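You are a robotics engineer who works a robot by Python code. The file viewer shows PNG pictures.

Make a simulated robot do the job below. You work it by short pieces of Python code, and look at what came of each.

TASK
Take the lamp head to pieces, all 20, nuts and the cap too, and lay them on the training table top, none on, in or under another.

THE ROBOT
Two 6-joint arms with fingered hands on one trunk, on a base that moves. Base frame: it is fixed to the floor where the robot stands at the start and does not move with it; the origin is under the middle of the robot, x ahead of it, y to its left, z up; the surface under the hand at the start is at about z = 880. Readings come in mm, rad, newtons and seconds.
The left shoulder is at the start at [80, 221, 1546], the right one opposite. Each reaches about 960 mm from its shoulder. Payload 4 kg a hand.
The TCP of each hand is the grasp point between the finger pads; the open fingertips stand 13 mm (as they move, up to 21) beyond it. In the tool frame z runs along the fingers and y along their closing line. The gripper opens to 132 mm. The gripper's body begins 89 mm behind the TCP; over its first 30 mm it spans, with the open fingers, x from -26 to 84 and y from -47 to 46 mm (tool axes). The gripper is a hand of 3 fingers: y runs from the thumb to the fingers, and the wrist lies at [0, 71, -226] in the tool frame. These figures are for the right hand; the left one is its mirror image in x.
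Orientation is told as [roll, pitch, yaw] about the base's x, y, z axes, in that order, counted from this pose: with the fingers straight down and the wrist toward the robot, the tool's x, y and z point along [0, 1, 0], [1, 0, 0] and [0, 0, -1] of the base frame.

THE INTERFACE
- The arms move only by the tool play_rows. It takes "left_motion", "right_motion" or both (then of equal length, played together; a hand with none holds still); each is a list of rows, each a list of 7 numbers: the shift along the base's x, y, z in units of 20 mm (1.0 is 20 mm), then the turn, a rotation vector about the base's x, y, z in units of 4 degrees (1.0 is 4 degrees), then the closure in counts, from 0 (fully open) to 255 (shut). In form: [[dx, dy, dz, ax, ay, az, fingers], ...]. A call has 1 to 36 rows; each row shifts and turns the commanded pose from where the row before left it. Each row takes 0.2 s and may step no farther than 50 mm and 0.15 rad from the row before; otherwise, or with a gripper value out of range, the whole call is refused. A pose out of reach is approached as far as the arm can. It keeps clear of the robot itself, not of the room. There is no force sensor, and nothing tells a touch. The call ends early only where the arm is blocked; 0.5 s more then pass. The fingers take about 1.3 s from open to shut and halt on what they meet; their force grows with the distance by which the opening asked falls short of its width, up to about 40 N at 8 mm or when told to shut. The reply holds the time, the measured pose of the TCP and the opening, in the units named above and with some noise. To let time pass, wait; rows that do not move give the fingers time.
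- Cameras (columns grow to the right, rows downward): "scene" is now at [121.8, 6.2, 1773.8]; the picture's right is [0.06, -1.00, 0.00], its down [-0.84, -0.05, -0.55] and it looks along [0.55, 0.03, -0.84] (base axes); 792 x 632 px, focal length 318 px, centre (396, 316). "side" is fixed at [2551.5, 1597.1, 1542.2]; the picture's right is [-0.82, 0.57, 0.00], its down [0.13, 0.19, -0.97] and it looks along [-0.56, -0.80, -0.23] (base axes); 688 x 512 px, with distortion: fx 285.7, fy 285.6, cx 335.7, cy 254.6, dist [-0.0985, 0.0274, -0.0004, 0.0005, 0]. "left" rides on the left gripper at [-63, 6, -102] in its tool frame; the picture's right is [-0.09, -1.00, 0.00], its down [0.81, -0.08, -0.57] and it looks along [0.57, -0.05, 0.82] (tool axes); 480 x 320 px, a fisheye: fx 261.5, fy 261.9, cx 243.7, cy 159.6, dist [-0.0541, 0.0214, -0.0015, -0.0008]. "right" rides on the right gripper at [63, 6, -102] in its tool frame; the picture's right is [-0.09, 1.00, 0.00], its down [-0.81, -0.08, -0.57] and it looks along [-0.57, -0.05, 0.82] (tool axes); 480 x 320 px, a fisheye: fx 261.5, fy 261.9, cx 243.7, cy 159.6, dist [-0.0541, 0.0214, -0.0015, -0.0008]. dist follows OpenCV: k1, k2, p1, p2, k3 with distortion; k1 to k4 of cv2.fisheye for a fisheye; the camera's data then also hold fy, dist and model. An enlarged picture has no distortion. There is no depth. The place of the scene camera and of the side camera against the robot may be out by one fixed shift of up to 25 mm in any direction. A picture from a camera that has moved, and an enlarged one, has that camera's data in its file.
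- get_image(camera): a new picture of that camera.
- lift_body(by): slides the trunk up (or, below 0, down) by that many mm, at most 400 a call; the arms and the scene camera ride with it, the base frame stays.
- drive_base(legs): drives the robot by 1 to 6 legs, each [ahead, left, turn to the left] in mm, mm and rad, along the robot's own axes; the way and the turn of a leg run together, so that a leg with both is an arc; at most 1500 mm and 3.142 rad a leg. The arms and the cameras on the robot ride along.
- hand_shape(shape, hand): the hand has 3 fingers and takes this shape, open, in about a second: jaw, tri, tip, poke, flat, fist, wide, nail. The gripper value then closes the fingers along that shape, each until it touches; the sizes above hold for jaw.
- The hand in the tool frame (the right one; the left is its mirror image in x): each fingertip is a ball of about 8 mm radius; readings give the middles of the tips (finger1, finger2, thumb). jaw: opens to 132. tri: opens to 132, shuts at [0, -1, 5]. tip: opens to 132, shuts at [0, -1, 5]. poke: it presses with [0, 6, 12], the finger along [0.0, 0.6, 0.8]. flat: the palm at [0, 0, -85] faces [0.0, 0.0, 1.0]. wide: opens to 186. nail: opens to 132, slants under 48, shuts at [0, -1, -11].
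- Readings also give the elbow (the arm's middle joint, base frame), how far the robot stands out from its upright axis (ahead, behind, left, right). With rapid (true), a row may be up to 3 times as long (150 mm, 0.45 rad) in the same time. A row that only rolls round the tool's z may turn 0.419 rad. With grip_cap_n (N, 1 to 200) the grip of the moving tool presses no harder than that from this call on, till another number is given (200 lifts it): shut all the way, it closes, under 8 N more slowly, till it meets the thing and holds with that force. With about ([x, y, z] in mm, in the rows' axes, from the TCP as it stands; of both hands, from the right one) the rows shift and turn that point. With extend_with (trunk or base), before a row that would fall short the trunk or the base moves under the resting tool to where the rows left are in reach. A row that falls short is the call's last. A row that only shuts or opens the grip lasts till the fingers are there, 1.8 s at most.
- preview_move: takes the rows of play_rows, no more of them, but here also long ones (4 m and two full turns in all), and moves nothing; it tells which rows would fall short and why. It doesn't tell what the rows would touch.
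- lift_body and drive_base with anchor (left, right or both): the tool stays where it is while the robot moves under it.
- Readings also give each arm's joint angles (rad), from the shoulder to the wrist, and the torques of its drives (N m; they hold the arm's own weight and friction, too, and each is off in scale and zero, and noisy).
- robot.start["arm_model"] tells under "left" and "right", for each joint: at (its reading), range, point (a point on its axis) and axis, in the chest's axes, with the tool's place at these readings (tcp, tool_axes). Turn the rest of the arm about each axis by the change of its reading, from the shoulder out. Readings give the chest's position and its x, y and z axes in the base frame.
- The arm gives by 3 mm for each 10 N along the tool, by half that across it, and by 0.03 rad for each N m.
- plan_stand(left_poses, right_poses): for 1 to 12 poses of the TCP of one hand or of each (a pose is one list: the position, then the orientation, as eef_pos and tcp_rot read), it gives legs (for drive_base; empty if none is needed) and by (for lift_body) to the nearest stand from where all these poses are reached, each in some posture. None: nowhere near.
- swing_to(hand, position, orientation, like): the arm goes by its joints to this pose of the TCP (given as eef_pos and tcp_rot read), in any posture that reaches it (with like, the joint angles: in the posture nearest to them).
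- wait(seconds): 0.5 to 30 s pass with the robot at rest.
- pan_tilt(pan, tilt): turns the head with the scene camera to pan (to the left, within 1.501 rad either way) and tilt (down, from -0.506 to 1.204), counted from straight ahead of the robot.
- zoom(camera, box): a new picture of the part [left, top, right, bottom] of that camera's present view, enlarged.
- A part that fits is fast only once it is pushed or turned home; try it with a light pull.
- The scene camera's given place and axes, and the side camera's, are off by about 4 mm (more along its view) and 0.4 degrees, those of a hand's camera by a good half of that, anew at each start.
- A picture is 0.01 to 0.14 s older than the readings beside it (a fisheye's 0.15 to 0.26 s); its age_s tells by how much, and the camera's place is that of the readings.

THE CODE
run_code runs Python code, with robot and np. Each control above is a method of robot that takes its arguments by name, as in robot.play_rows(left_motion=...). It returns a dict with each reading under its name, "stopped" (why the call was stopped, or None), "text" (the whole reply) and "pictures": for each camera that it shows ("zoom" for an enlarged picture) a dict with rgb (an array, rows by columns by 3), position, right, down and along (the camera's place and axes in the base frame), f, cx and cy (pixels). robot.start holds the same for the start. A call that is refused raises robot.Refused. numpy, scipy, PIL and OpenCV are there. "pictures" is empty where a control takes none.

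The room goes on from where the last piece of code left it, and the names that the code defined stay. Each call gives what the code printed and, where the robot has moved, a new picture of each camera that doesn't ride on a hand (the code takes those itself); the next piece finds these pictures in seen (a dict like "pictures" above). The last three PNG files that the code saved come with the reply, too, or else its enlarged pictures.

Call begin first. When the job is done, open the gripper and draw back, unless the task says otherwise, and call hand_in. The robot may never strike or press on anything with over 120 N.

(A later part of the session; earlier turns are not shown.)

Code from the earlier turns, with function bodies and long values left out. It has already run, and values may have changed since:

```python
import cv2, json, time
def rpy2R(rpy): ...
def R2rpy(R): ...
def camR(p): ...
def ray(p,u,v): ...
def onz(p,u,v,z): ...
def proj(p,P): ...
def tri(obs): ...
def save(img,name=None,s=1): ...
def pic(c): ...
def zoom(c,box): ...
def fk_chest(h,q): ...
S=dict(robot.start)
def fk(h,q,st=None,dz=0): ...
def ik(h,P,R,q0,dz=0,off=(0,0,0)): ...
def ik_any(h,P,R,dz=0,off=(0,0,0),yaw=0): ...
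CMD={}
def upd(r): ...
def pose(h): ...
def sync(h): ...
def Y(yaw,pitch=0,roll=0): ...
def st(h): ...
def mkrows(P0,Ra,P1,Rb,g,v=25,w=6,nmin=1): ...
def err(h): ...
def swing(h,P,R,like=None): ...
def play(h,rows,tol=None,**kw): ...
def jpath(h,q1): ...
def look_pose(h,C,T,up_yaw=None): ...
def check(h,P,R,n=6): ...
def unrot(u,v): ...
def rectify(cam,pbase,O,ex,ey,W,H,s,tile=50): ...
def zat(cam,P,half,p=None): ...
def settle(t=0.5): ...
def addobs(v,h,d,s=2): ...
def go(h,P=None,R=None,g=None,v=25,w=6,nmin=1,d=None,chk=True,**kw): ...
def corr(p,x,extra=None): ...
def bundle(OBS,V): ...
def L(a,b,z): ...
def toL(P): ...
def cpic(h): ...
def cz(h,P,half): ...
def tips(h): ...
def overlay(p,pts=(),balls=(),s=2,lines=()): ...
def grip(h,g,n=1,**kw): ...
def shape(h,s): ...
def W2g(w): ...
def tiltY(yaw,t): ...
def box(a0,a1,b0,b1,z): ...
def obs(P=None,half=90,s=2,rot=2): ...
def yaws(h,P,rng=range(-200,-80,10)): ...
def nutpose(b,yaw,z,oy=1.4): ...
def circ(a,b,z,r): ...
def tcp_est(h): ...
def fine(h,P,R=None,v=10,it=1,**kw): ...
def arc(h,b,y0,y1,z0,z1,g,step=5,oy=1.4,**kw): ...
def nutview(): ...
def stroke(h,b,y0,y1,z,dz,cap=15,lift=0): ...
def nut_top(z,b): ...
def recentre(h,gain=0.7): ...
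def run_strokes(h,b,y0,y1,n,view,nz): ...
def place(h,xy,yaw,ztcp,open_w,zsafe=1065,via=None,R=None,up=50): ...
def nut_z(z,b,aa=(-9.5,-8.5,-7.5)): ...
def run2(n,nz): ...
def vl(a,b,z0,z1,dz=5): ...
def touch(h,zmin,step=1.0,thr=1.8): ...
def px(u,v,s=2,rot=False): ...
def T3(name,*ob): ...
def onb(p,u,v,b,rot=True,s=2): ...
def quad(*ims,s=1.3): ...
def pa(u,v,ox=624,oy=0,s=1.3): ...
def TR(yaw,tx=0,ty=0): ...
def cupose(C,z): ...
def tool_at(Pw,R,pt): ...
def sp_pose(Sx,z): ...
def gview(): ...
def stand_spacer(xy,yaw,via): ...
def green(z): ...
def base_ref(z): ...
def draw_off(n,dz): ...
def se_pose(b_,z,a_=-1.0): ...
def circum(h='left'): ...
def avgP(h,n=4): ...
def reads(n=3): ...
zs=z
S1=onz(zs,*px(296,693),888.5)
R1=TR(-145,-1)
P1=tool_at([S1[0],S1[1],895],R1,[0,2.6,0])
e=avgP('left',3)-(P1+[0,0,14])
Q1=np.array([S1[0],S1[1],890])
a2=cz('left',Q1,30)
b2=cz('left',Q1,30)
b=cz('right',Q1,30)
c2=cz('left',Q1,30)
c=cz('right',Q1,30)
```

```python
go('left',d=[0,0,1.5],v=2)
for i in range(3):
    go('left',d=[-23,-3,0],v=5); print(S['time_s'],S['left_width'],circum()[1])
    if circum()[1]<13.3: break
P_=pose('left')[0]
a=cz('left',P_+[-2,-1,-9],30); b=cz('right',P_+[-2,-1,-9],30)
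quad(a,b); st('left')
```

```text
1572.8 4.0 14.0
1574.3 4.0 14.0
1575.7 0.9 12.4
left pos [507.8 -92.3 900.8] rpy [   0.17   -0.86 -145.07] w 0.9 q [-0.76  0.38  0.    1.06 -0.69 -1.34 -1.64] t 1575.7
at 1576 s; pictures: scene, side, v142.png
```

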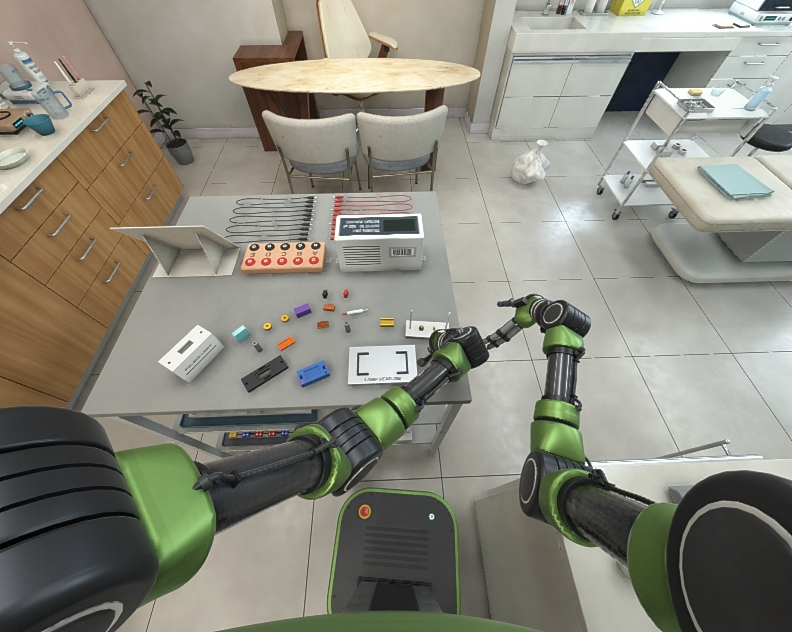

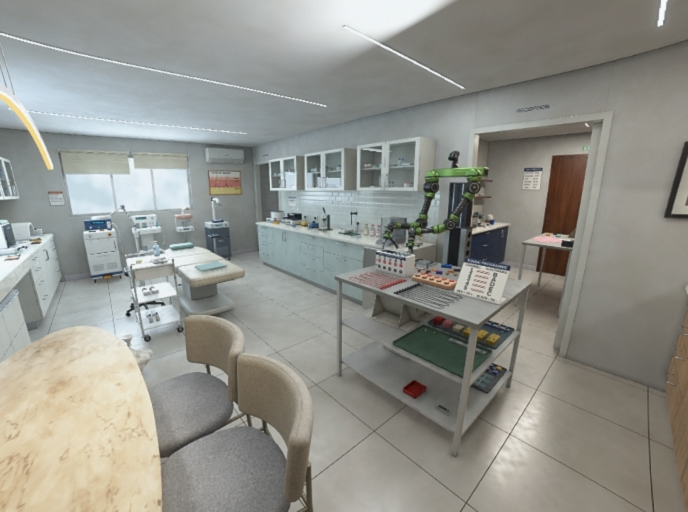

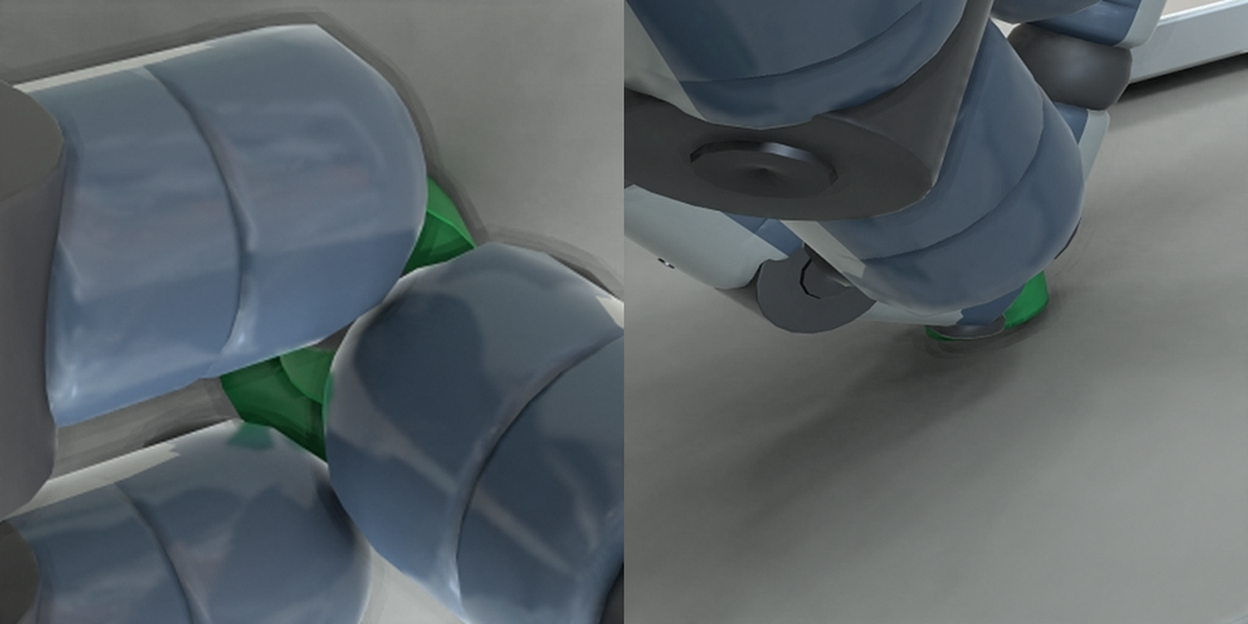

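```python
grip('left',W2g(20))
go('left',d=[0,0,40],v=10)
shape('left','nail')
grip('left',W2g(24),grip_cap_n=5)
Rn=TR(-175,-2)
go('left',[508,-92,925],Rn,v=10); settle()
zs=cz('left',np.array([505,-94,888]),40)
def green_top(z,zt):
    "fit the top rim of a ring: returns centre from the hole's and outline's masks (rough)"
    im=z['rgb'].astype(int); m=((im[...,1]>im[...,0]+35)&(im[...,1]>im[...,2]+20)).astype(np.uint8)
    n,lab,stt,cen=cv2.connectedComponentsWithStats(m); k=1+np.argmax(stt[1:,4]); m=(lab==k).astype(np.uint8)
    cs,_=cv2.findContours(m,cv2.RETR_EXTERNAL,cv2.CHAIN_APPROX_NONE); mm=np.zeros_like(m); cv2.drawContours(mm,cs,-1,1,-1)
    v,u=np.nonzero(mm); return onz(z,u.mean(),v.mean(),zt-3.5)
S1=green_top(zs,888.5); print(S1)
save(overlay(zs,pts=[[S1[0],S1[1],888.5]]))
```

```text
[506.22 -93.57 885.  ]
at 1584 s; pictures: scene, side, v143.png
```

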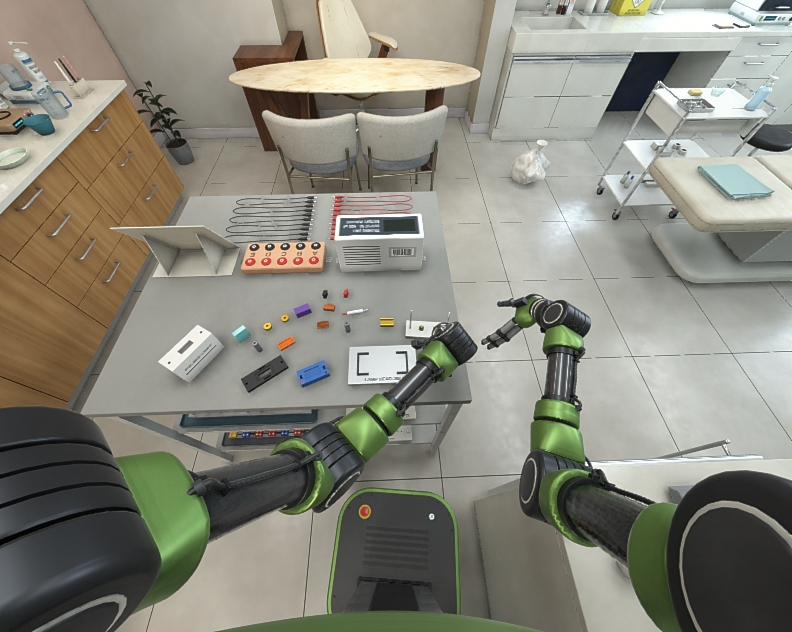

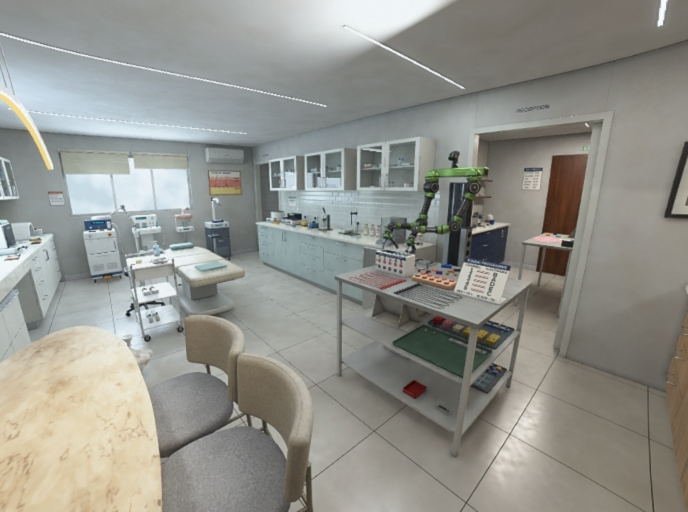

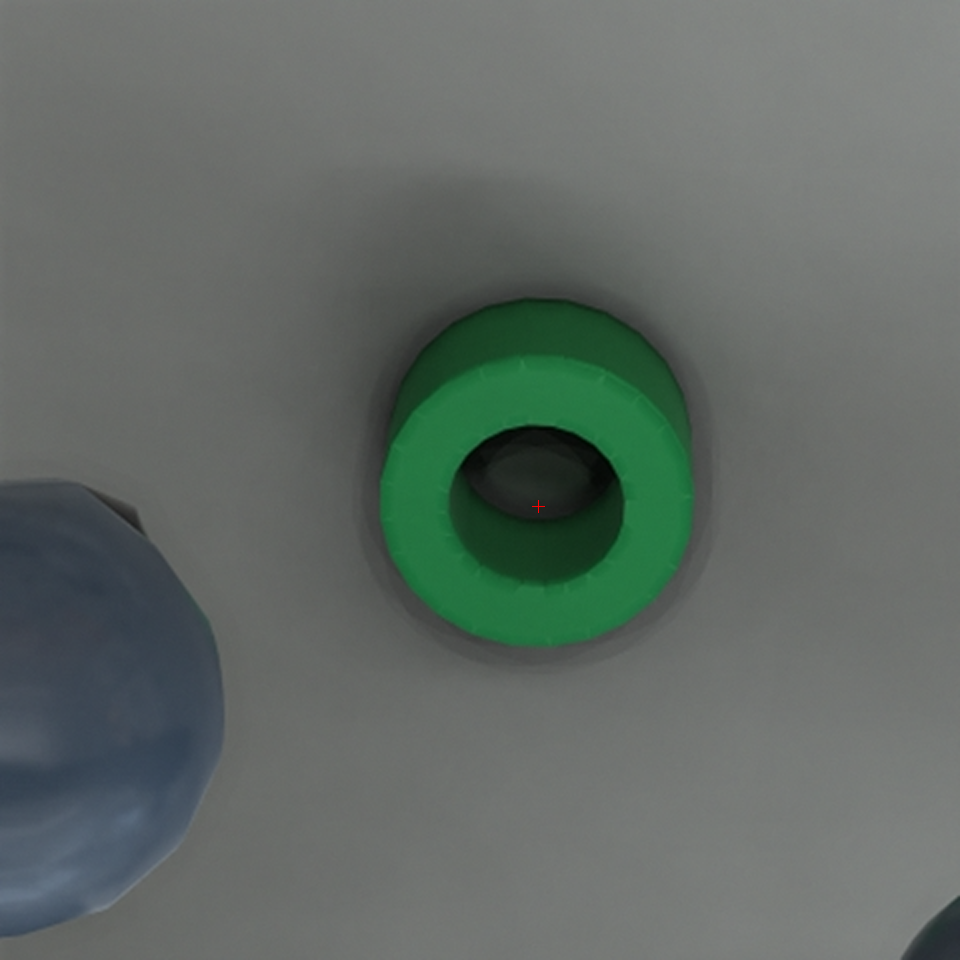

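```python
grip('left',W2g(18))
P1=tool_at([S1[0],S1[1],891],Rn,[0,2.6,-11]); print(P1)
fine('left',P1+[0,0,12],Rn,v=8,it=2)
e=avgP('left',3)-(P1+[0,0,12]); print(e)
go('left',d=-e+[0,0,-9],v=3)
touch('left',877.5,step=0.8,thr=1.8)
print(tcp_est('left'),CMD['left'][0])
Q1=np.array([S1[0],S1[1],889])
a2=cz('left',Q1,30)
print(grip('left',255,grip_cap_n=5),circum(),np.round(S['left_fingertips'],1).tolist(),S['time_s'])
b2=cz('left',Q1,30)
go('left',d=[0,0,6],v=8); print(S['left_width'],circum(),tcp_est('left'),S['time_s'])
settle()
c2=cz('left',Q1,30)
quad(a2,b2,c2)
for dx in [20,20,-20,-20,-20,20]:
    go('left',d=[dx,0,0],v=5); print(S['time_s'],S['left_width'],circum()[1],np.round(S['left_fingertips'],1).tolist())
    if circum()[1]<13.2: break
P_=pose('left')[0]
quad(cz('left',P_+[-2,0,7],30),cz('right',P_+[-2,0,7],30))
```

```text
[508.43 -93.37 879.92]
[ 0.47  0.52 -0.53]
[(np.float64(882.6), np.float64(-0.7), np.float64(0.4), np.float64(-0.2)), (np.float64(881.8), np.float64(0.1), np.float64(0.1), np.float64(0.1)), (np.float64(881.0), np.float64(-0.8), np.float64(0.3), np.float64(-0.3)), (np.float64(880.2), np.float64(-1.1), np.float64(0.4), np.float64(-0.0)), (np.float64(879.4), np.float64(0.3), np.float64(-0.3), np.float64(-0.7)), (np.float64(878.6), np.float64(0.5), np.float64(-1.8), np.float64(-0.0)), (np.float64(877.8), np.float64(0.8), np.float64(-1.0), np.float64(-0.1))]
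[509.23 -93.74 878.56] [507.96 -93.89 877.84]
6.9 (array([-0.08,  2.66]), 14.5) [[-11.9, 11.0, -11.2], [12.5, 9.8, -10.9], [0.1, -11.8, -13.1]] 1595.6
5.8 (array([-0.31,  3.  ]), 14.5) [508.33 -93.15 884.25] 1596.3
1598.1 5.6 14.5 [[-12.4, 11.0, -10.1], [12.5, 9.8, -10.9], [-0.1, -11.5, -13.4]]
1599.2 5.6 14.5 [[-12.4, 11.0, -10.1], [12.5, 9.8, -10.9], [-0.1, -11.5, -13.4]]
1600.5 4.8 14.4 [[-11.6, 10.7, -11.5], [12.5, 9.8, -10.9], [-0.4, -12.1, -11.9]]
1601.8 4.8 14.4 [[-11.6, 10.7, -11.5], [12.5, 9.8, -10.9], [-0.4, -12.1, -11.9]]
1602.9 4.8 14.4 [[-11.6, 10.7, -11.5], [12.5, 9.8, -10.9], [-0.4, -12.1, -11.9]]
1604.0 4.8 14.4 [[-11.6, 10.7, -11.5], [12.5, 9.8, -10.9], [-0.4, -12.1, -11.9]]
at 1604 s; pictures: scene, side, v144.png, v145.png
```

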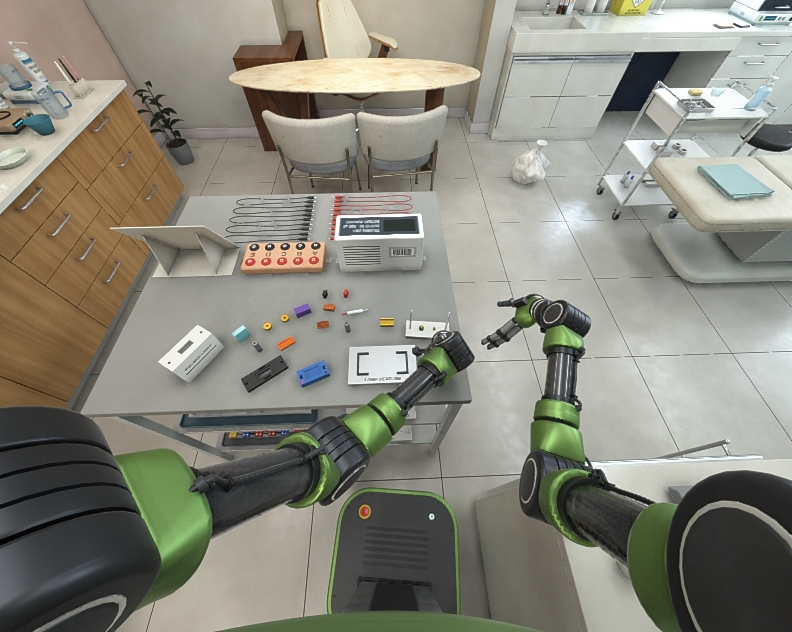

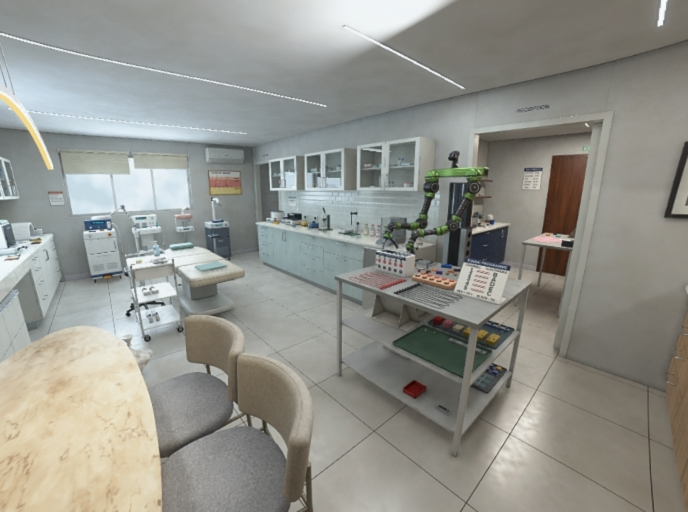

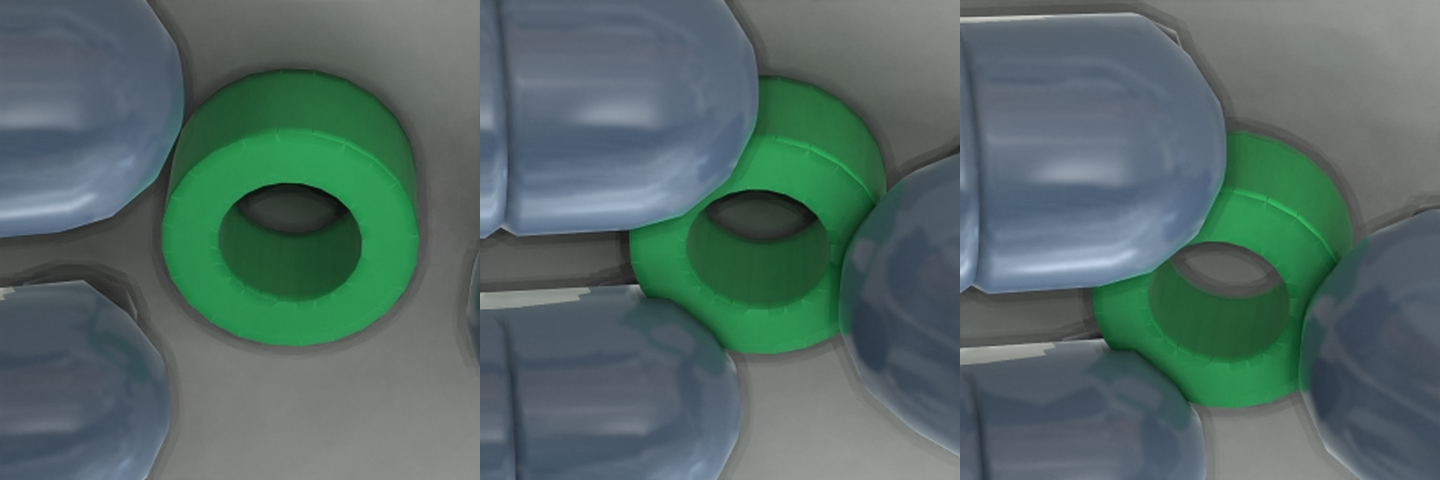

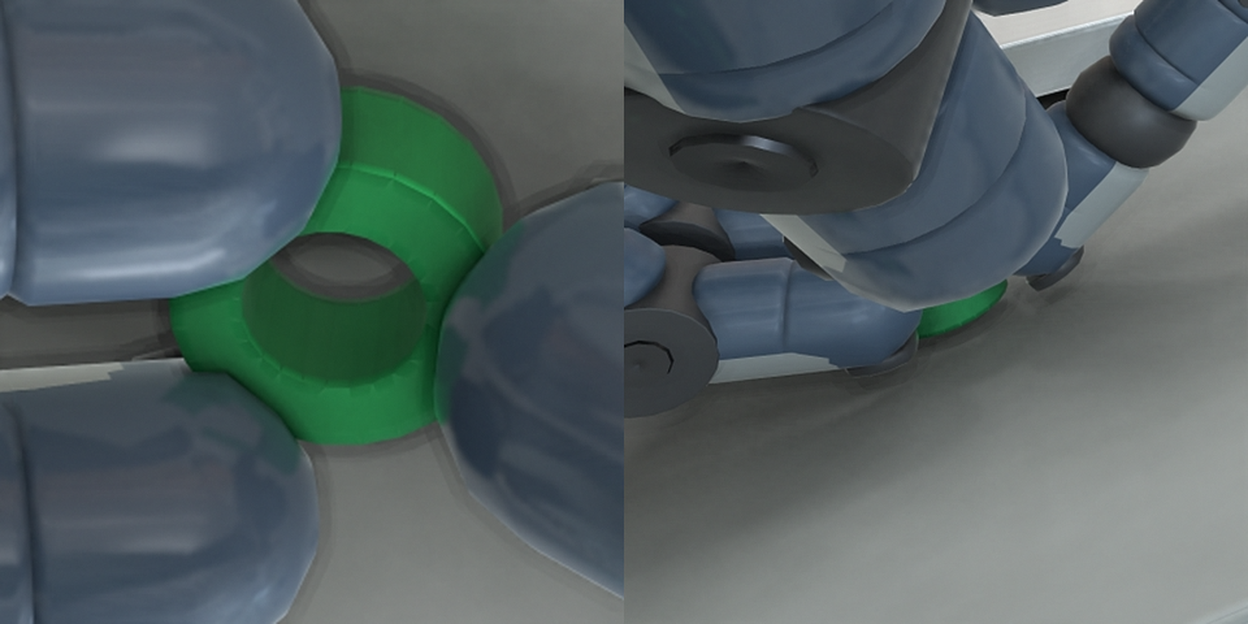

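```python
go('left',d=[-20,-18,0],v=5); print(S['left_width'],circum())
go('left',d=[0,0,-4.5],v=2); settle()
print(tcp_est('left'))
grip('left',W2g(24)); 
go('left',d=[0,0,50],v=8)
P_=pose('left')[0]; a=cz('left',np.array([P_[0],P_[1],885]),45)
Rn=TR(-180,-2)
go('left',[540,-60,945],Rn,v=15)
go('left',[636,-59,940],Rn,v=12); settle()
zs=cz('left',np.array([634,-39,905]),45)
b=cz('right',np.array([634,-50,950]),90)
quad(a,b,s=1.6); save(zs,s=2)
```

```text
4.8 (array([0.15, 2.32]), 14.4)
[ 488.58 -111.19  879.41]
at 1615 s; pictures: scene, side, v146.png, v147.png
```

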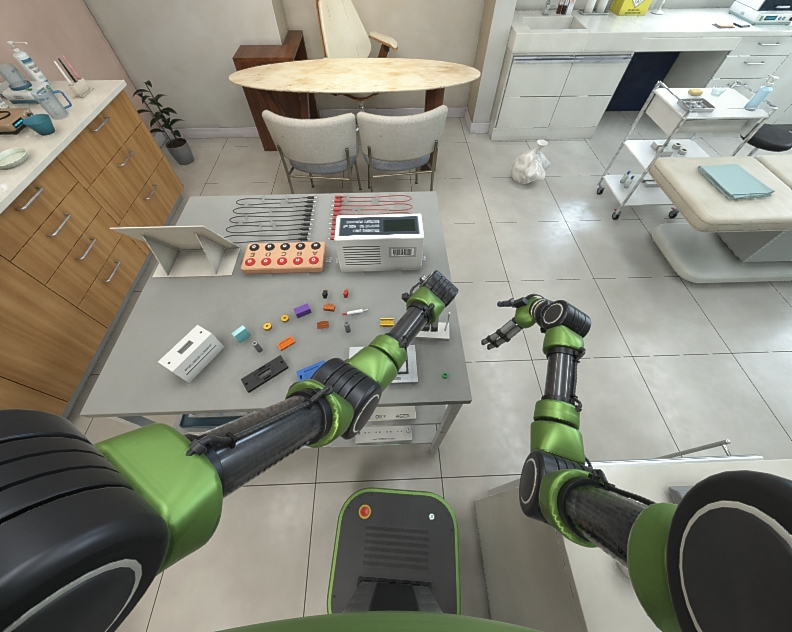

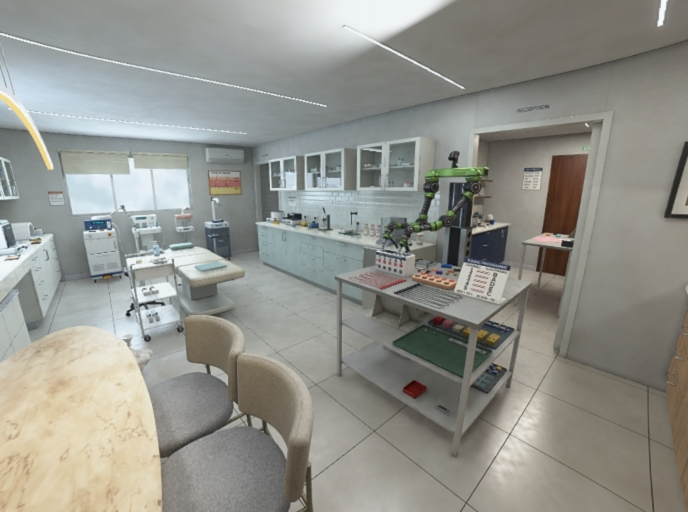

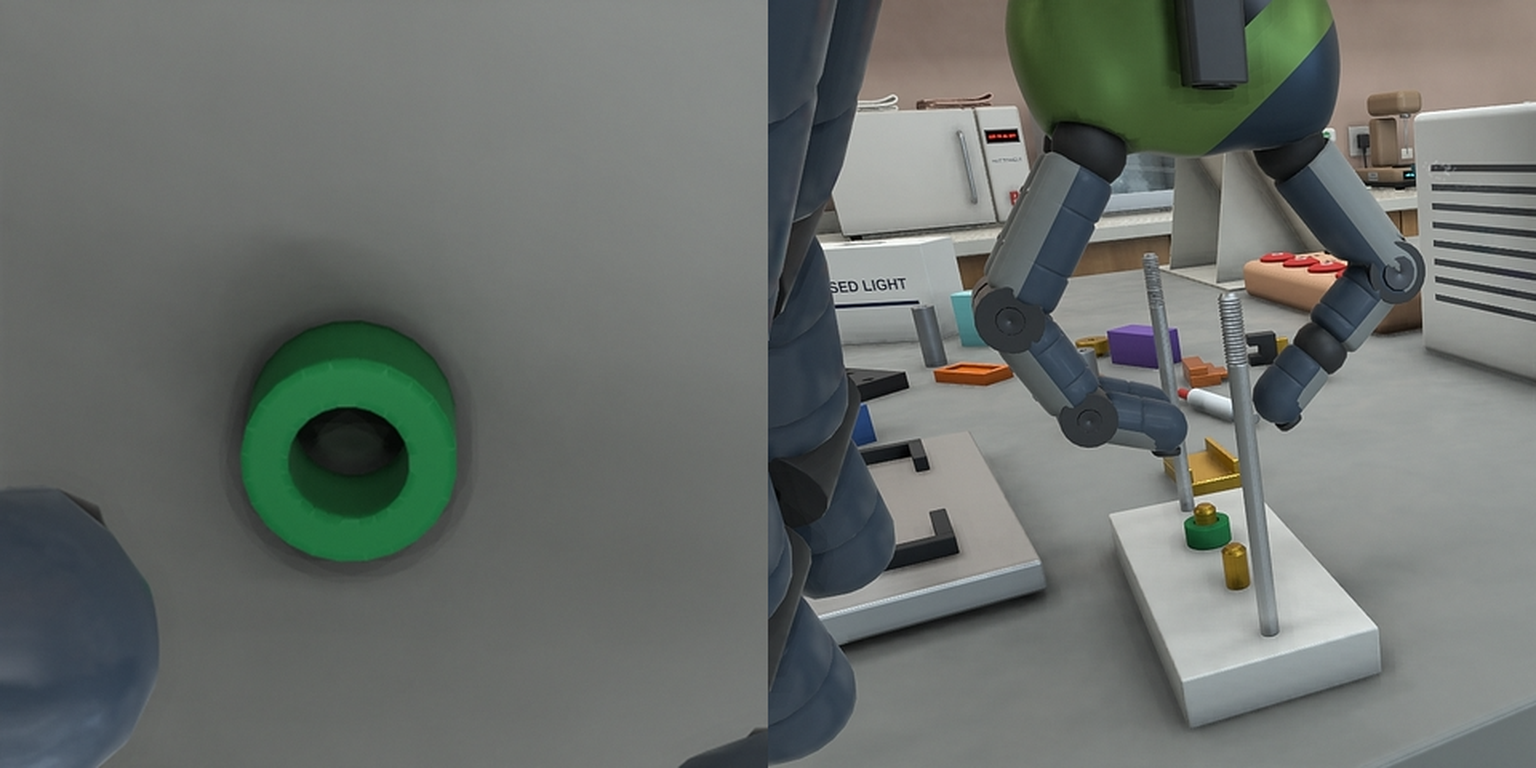

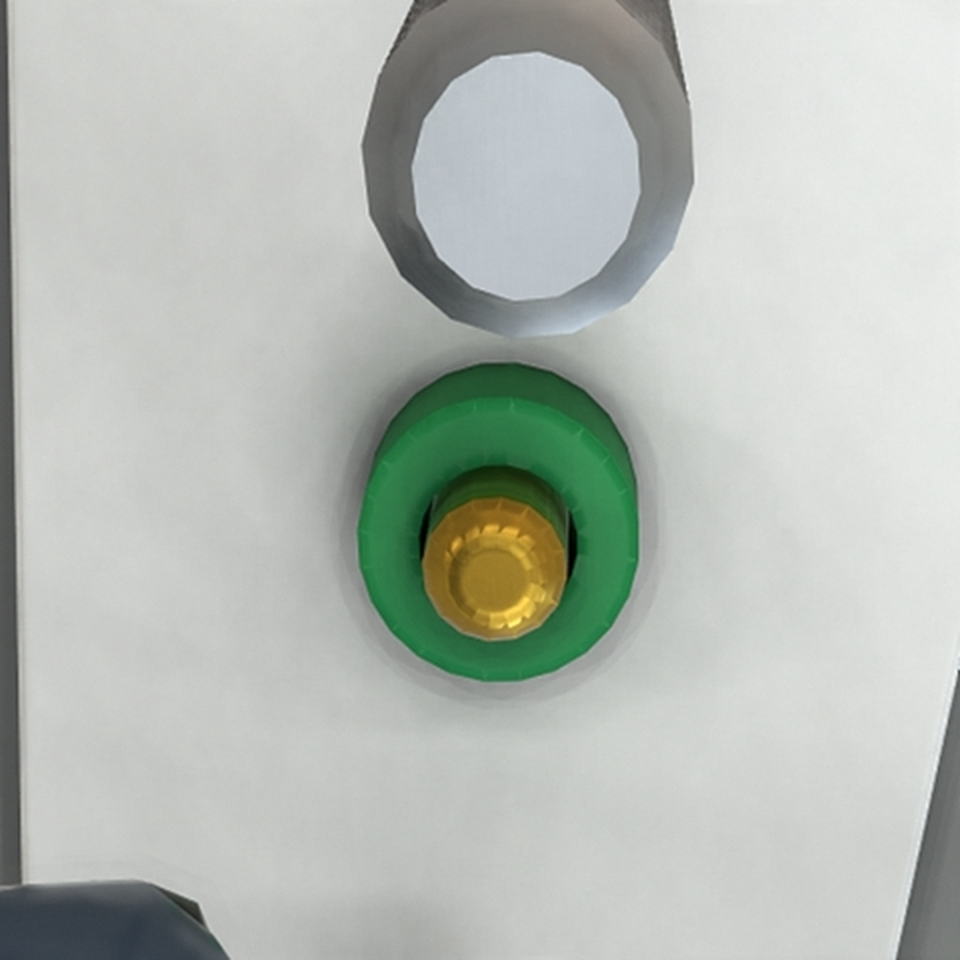

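```python
N2=onz(zs,*px(494,579),912); ST=onz(zs,*px(526,176),996); print(N2,ST)
P2=tool_at([N2[0],N2[1],907],Rn,[0,2.7,-11]); print(P2)
go('left',g=W2g(18),d=[0,0,0])
go('left',P2+[0,0,35],Rn,v=6)
fine('left',P2+[0,0,20],Rn,v=5,it=2)
e=avgP('left',3)-(P2+[0,0,20]); print(e)
go('left',d=-e+[0,0,-8],v=3); settle(); print(tcp_est('left'))
go('left',d=[0,0,-8],v=2); settle(); print(tcp_est('left'),err('left'))
P_,R_=pose('left'); print('stud top in tool',R_.T@(ST-P_),'nipple',R_.T@(N2-P_))
Q2=np.array([N2[0],N2[1],906])
quad(cz('right',Q2,40),cz('left',Q2,40),s=1.6); obs(np.array([634,-30,960]),70)
```

```text
[633.38 -40.06 912.  ] [633.29  -5.26 996.  ]
[635.7  -40.06 895.91]
[-0.   -0.31 -0.4 ]
[637.14 -40.1  908.96]
[637.29 -40.2  900.56] (array([2.  , 0.25, 0.69]), array([-0.23,  0.01,  0.1 ]))
stud top in tool [-33.86   7.67 -94.93] nipple [  0.6    4.7  -10.84]
at 1625 s; pictures: scene, side, v148.png, v149.png
```

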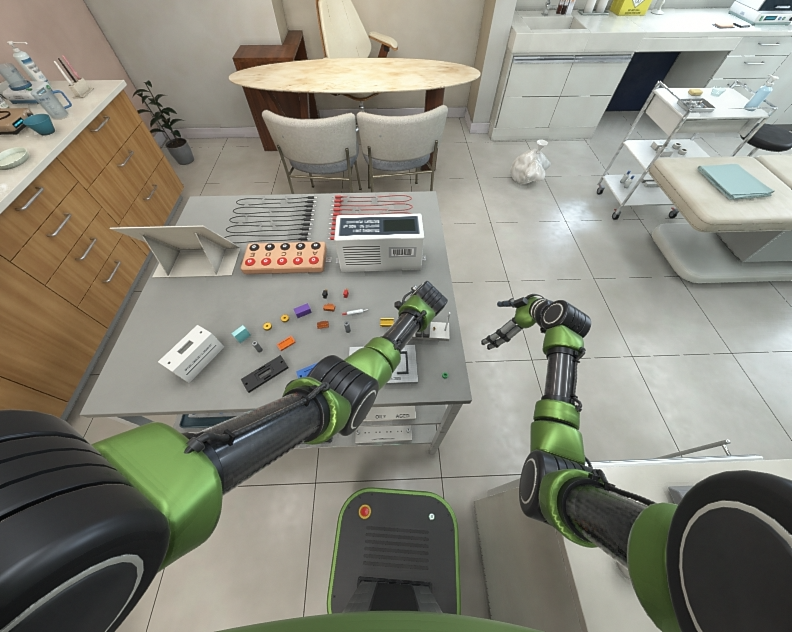

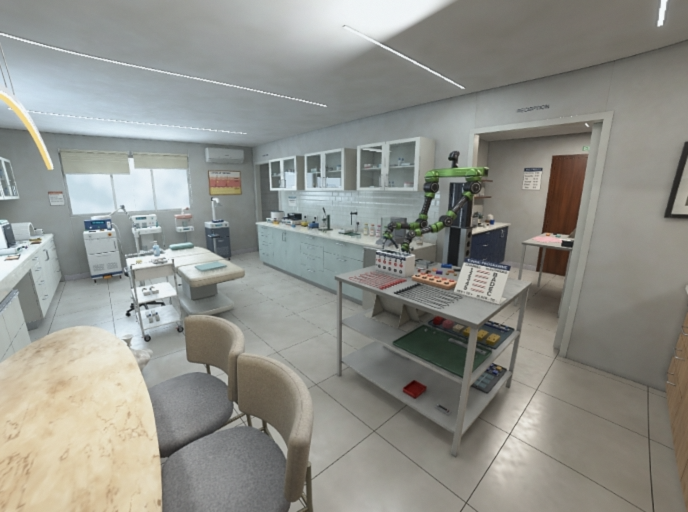

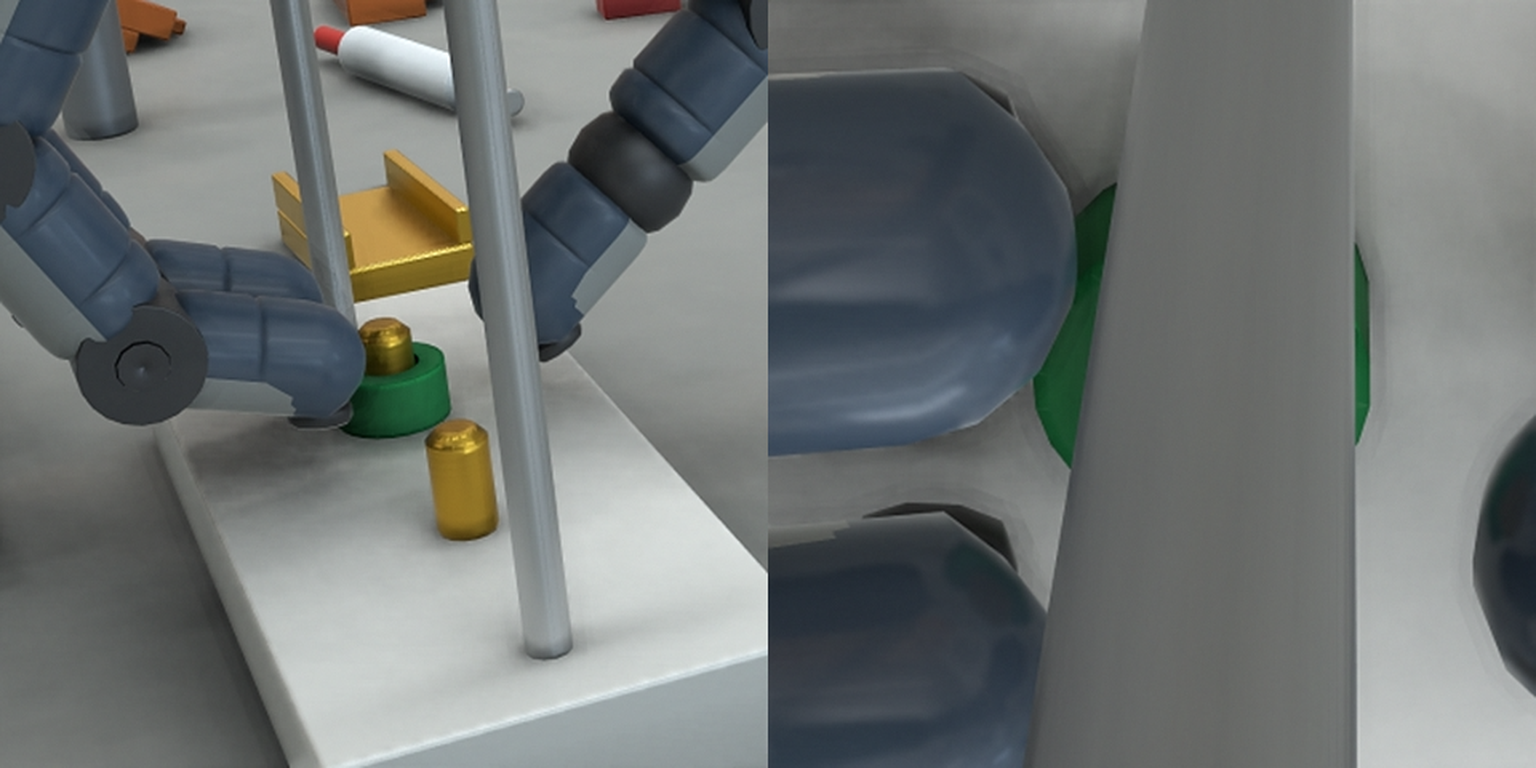

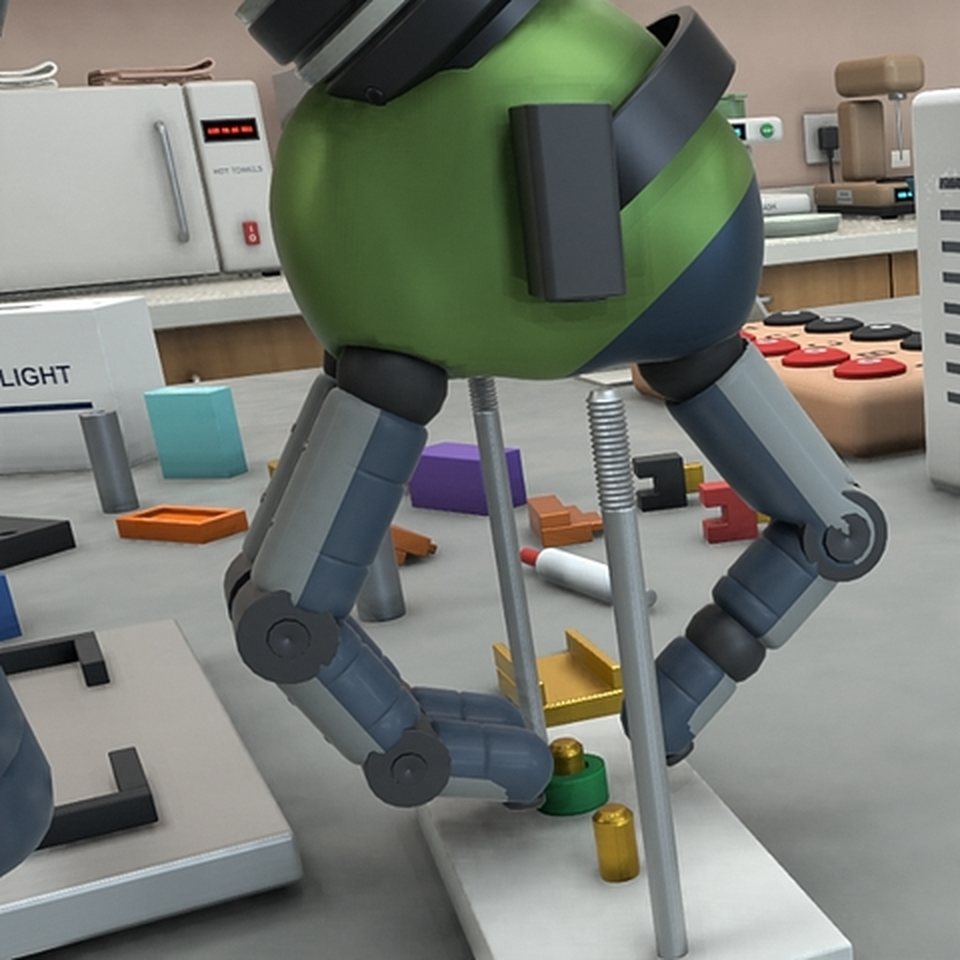

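```python
go('left',d=[-1.5,0,0]); 
go('left',d=[0,0,-7.2],v=2); settle(); print(tcp_est('left'),CMD['left'][0],err('left'))
a=cz('right',Q2,30)
print(grip('left',255,grip_cap_n=5),circum(),np.round(S['left_fingertips'],1).tolist(),S['time_s'])
b=cz('right',Q2,30)
go('left',d=[0,0,8],v=8); settle(); print(S['left_width'],circum(),np.round(S['left_fingertips'],1).tolist(),tcp_est('left'),S['time_s'])
c=cz('right',Q2,30)
quad(a,b,c); save(cz('left',Q2+[0,0,6],30),s=1.5)
```

```text
[636.19 -40.66 894.42] [634.2  -39.75 893.11] (array([ 2.5 , -0.45,  1.19]), array([-0.23, -0.34, -0.02]))
6.9 (array([-0.8 ,  3.01]), 14.4) [[-11.4, 12.8, -11.3], [12.5, 8.6, -10.5], [-0.2, -11.4, -13.1]] 1627.9
6.9 (array([-0.8 ,  3.01]), 14.4) [[-11.4, 12.8, -11.3], [12.5, 8.6, -10.5], [-0.2, -11.4, -13.1]] [634.02 -41.06 901.14] 1629.2
at 1629 s; pictures: scene, side, v150.png, v151.png
```

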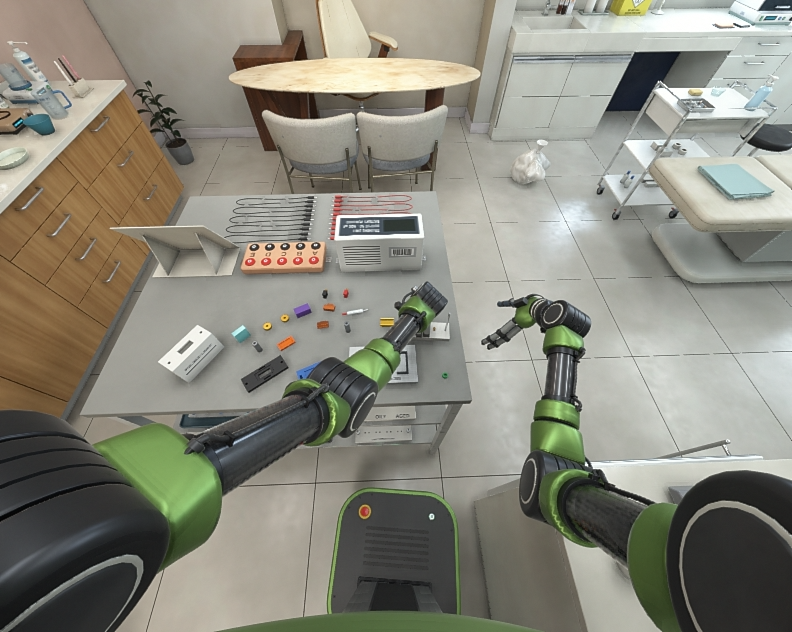

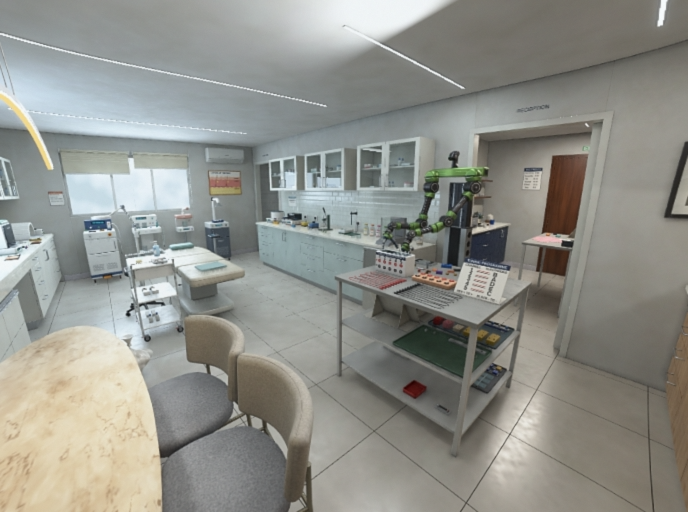

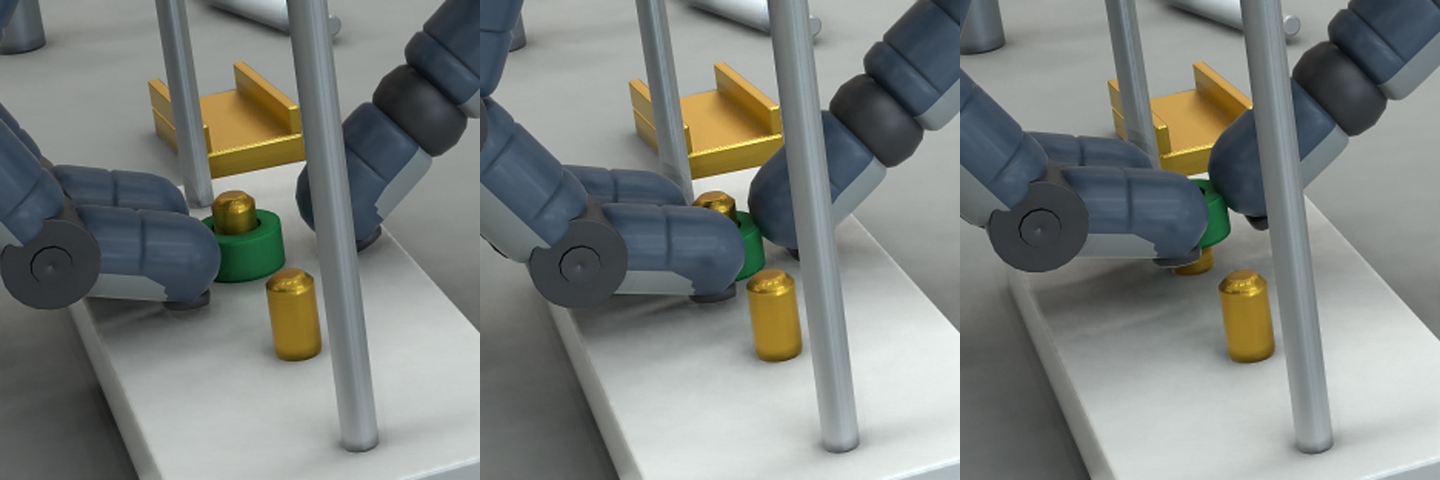

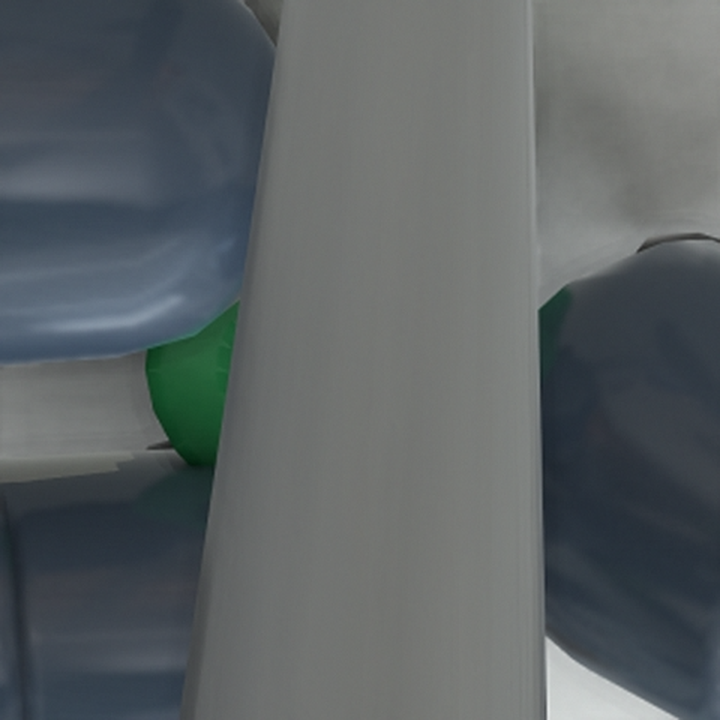

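```python
ok=True
for P_,v_ in [(CMD['left'][0]+[0,0,13],5),([612,-56,914],6),([585,-62,904],6),([558,-62,890],6),([555,-62,882],3)]:
    go('left',P_,v=v_); print(S['time_s'],S['left_width'],circum()[1],np.round(pose('left')[0],1))
    if circum()[1]<13.3: ok=False; break
if ok:
    settle(); z_=tcp_est('left')[2]; print(z_)
    go('left',d=[0,0,879.4-z_],v=1.5); settle(); print(tcp_est('left'))
    a=cz('left',np.array([553,-62,888]),30)
    grip('left',W2g(24))
    go('left',d=[0,0,45],v=8); settle()
    quad(a,cz('left',np.array([553,-62,888]),30))
obs(np.array([590,-60,895]),90)
```

```text
1630.3 6.9 14.4 [634.7 -40.1 913.7]
1631.7 6.5 14.4 [612.1 -55.8 914.1]
1633.2 6.5 14.4 [585.8 -61.6 903.4]
1634.8 6.2 14.1 [560.1 -63.9 889.9]
1635.9 5.9 14.1 [555.4 -63.4 882. ]
882.1435018187029
[555.02 -62.81 879.14]
at 1641 s; pictures: scene, side, v152.png, v153.png
```

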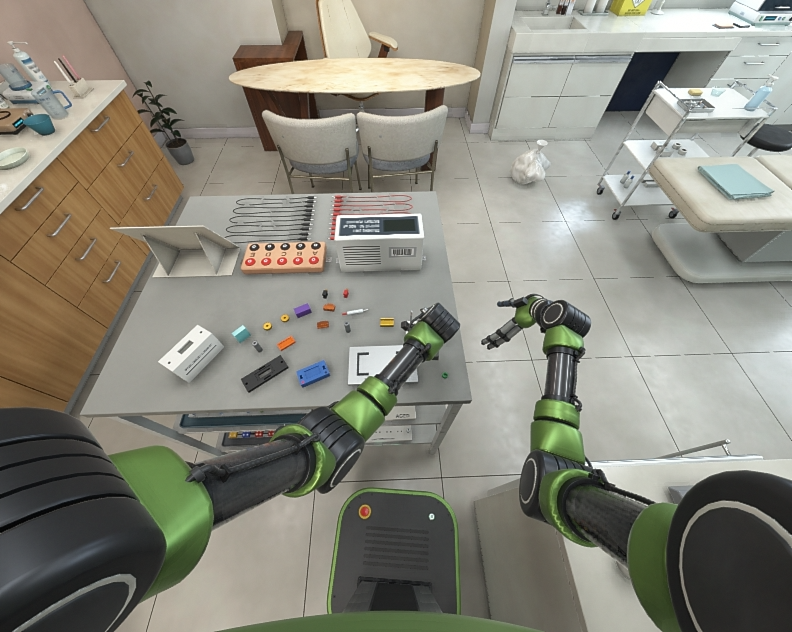

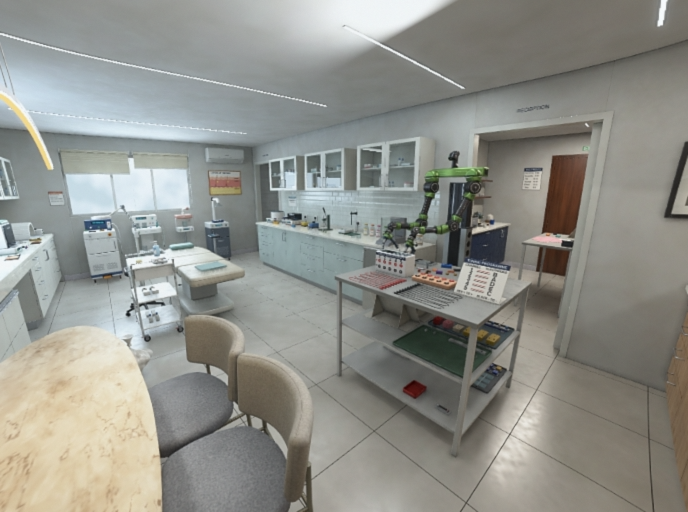

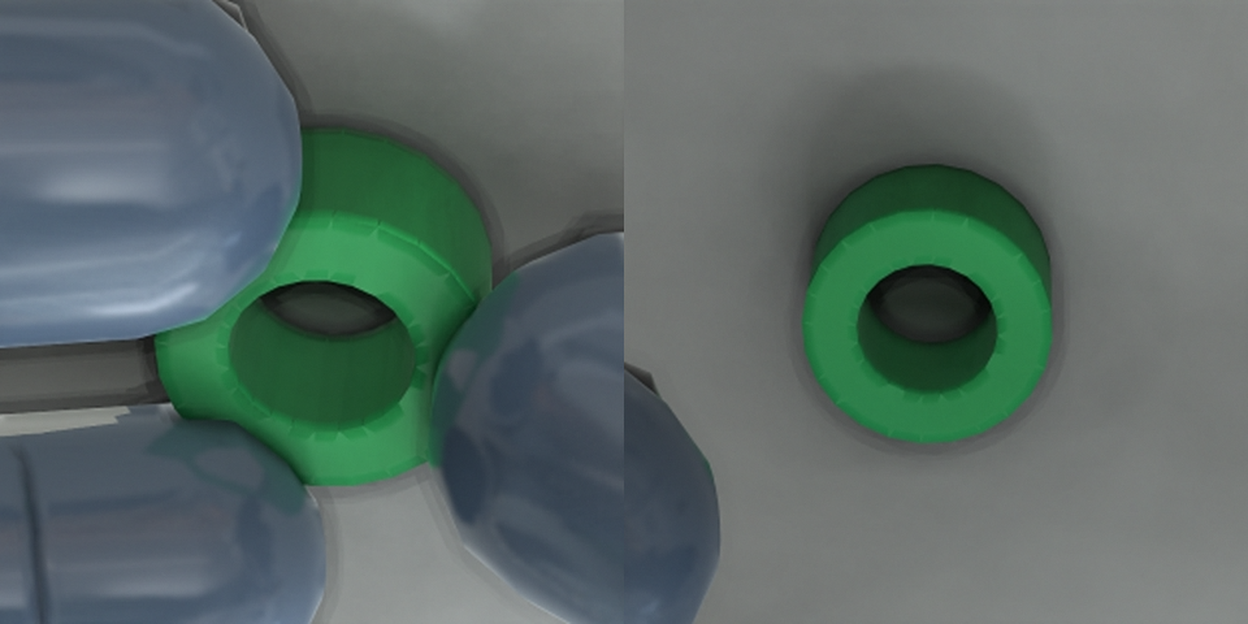

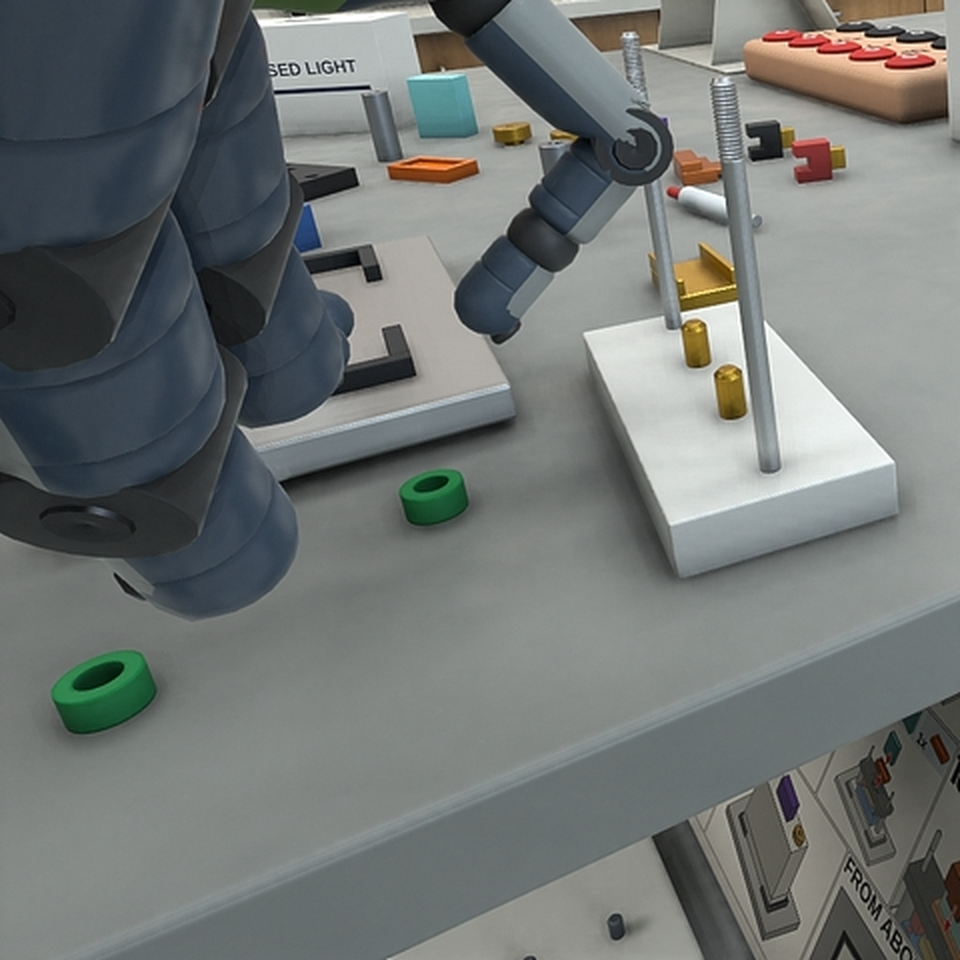

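```python
go('left',[545,-60,1080],Y(-170),v=20)
shape('left','jaw')
go('left',[430,250,1200],Y(-120),v=30)
settle()
save(zat('scene',np.array([570,240,890]),130),s=1.6)
save(np.rot90(pic('right')['rgb'],2),s=2.5)
st('right')
```

```text
[-0.1   0.1   0.    2.38 -0.71 -2.01 -2.47] left hand would fall short: row 8 (row 8: joint 5 at its end (1 is at the shoulder); short by 11.0 mm and 0.035 rad; no clear posture reaches the last pose from here; it does with the base -100.0 mm ahead and 0.0 to the left; it does with the tool turned by [0.227, -0.122, 0.0] rad about the base axes; with extend_with the robot looks for a place from which the rows are in reach)
left fingertips at the last pose, as now bent (base frame): [[384.0, 192.0, 1194.0], [404.0, 180.0, 1194.0], [467.0, 313.0, 1195.0]]
Traceback (most recent call last):
  File "code119", line 3, in <module>
    go('left',[430,250,1200],Y(-120),v=30)
    ~~^^^^^^^^^^^^^^^^^^^^^^^^^^^^^^^^^^^^
  File "code15", line 22, in go
    if 'short' in t and 'no row' not in t.lower(): print(q,t); raise RuntimeError('unreachable')
                                                               ^^^^^^^^^^^^^^^^^^^^^^^^^^^^^^^^^
RuntimeError: unreachable
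at 1644 s; pictures: scene, side
```

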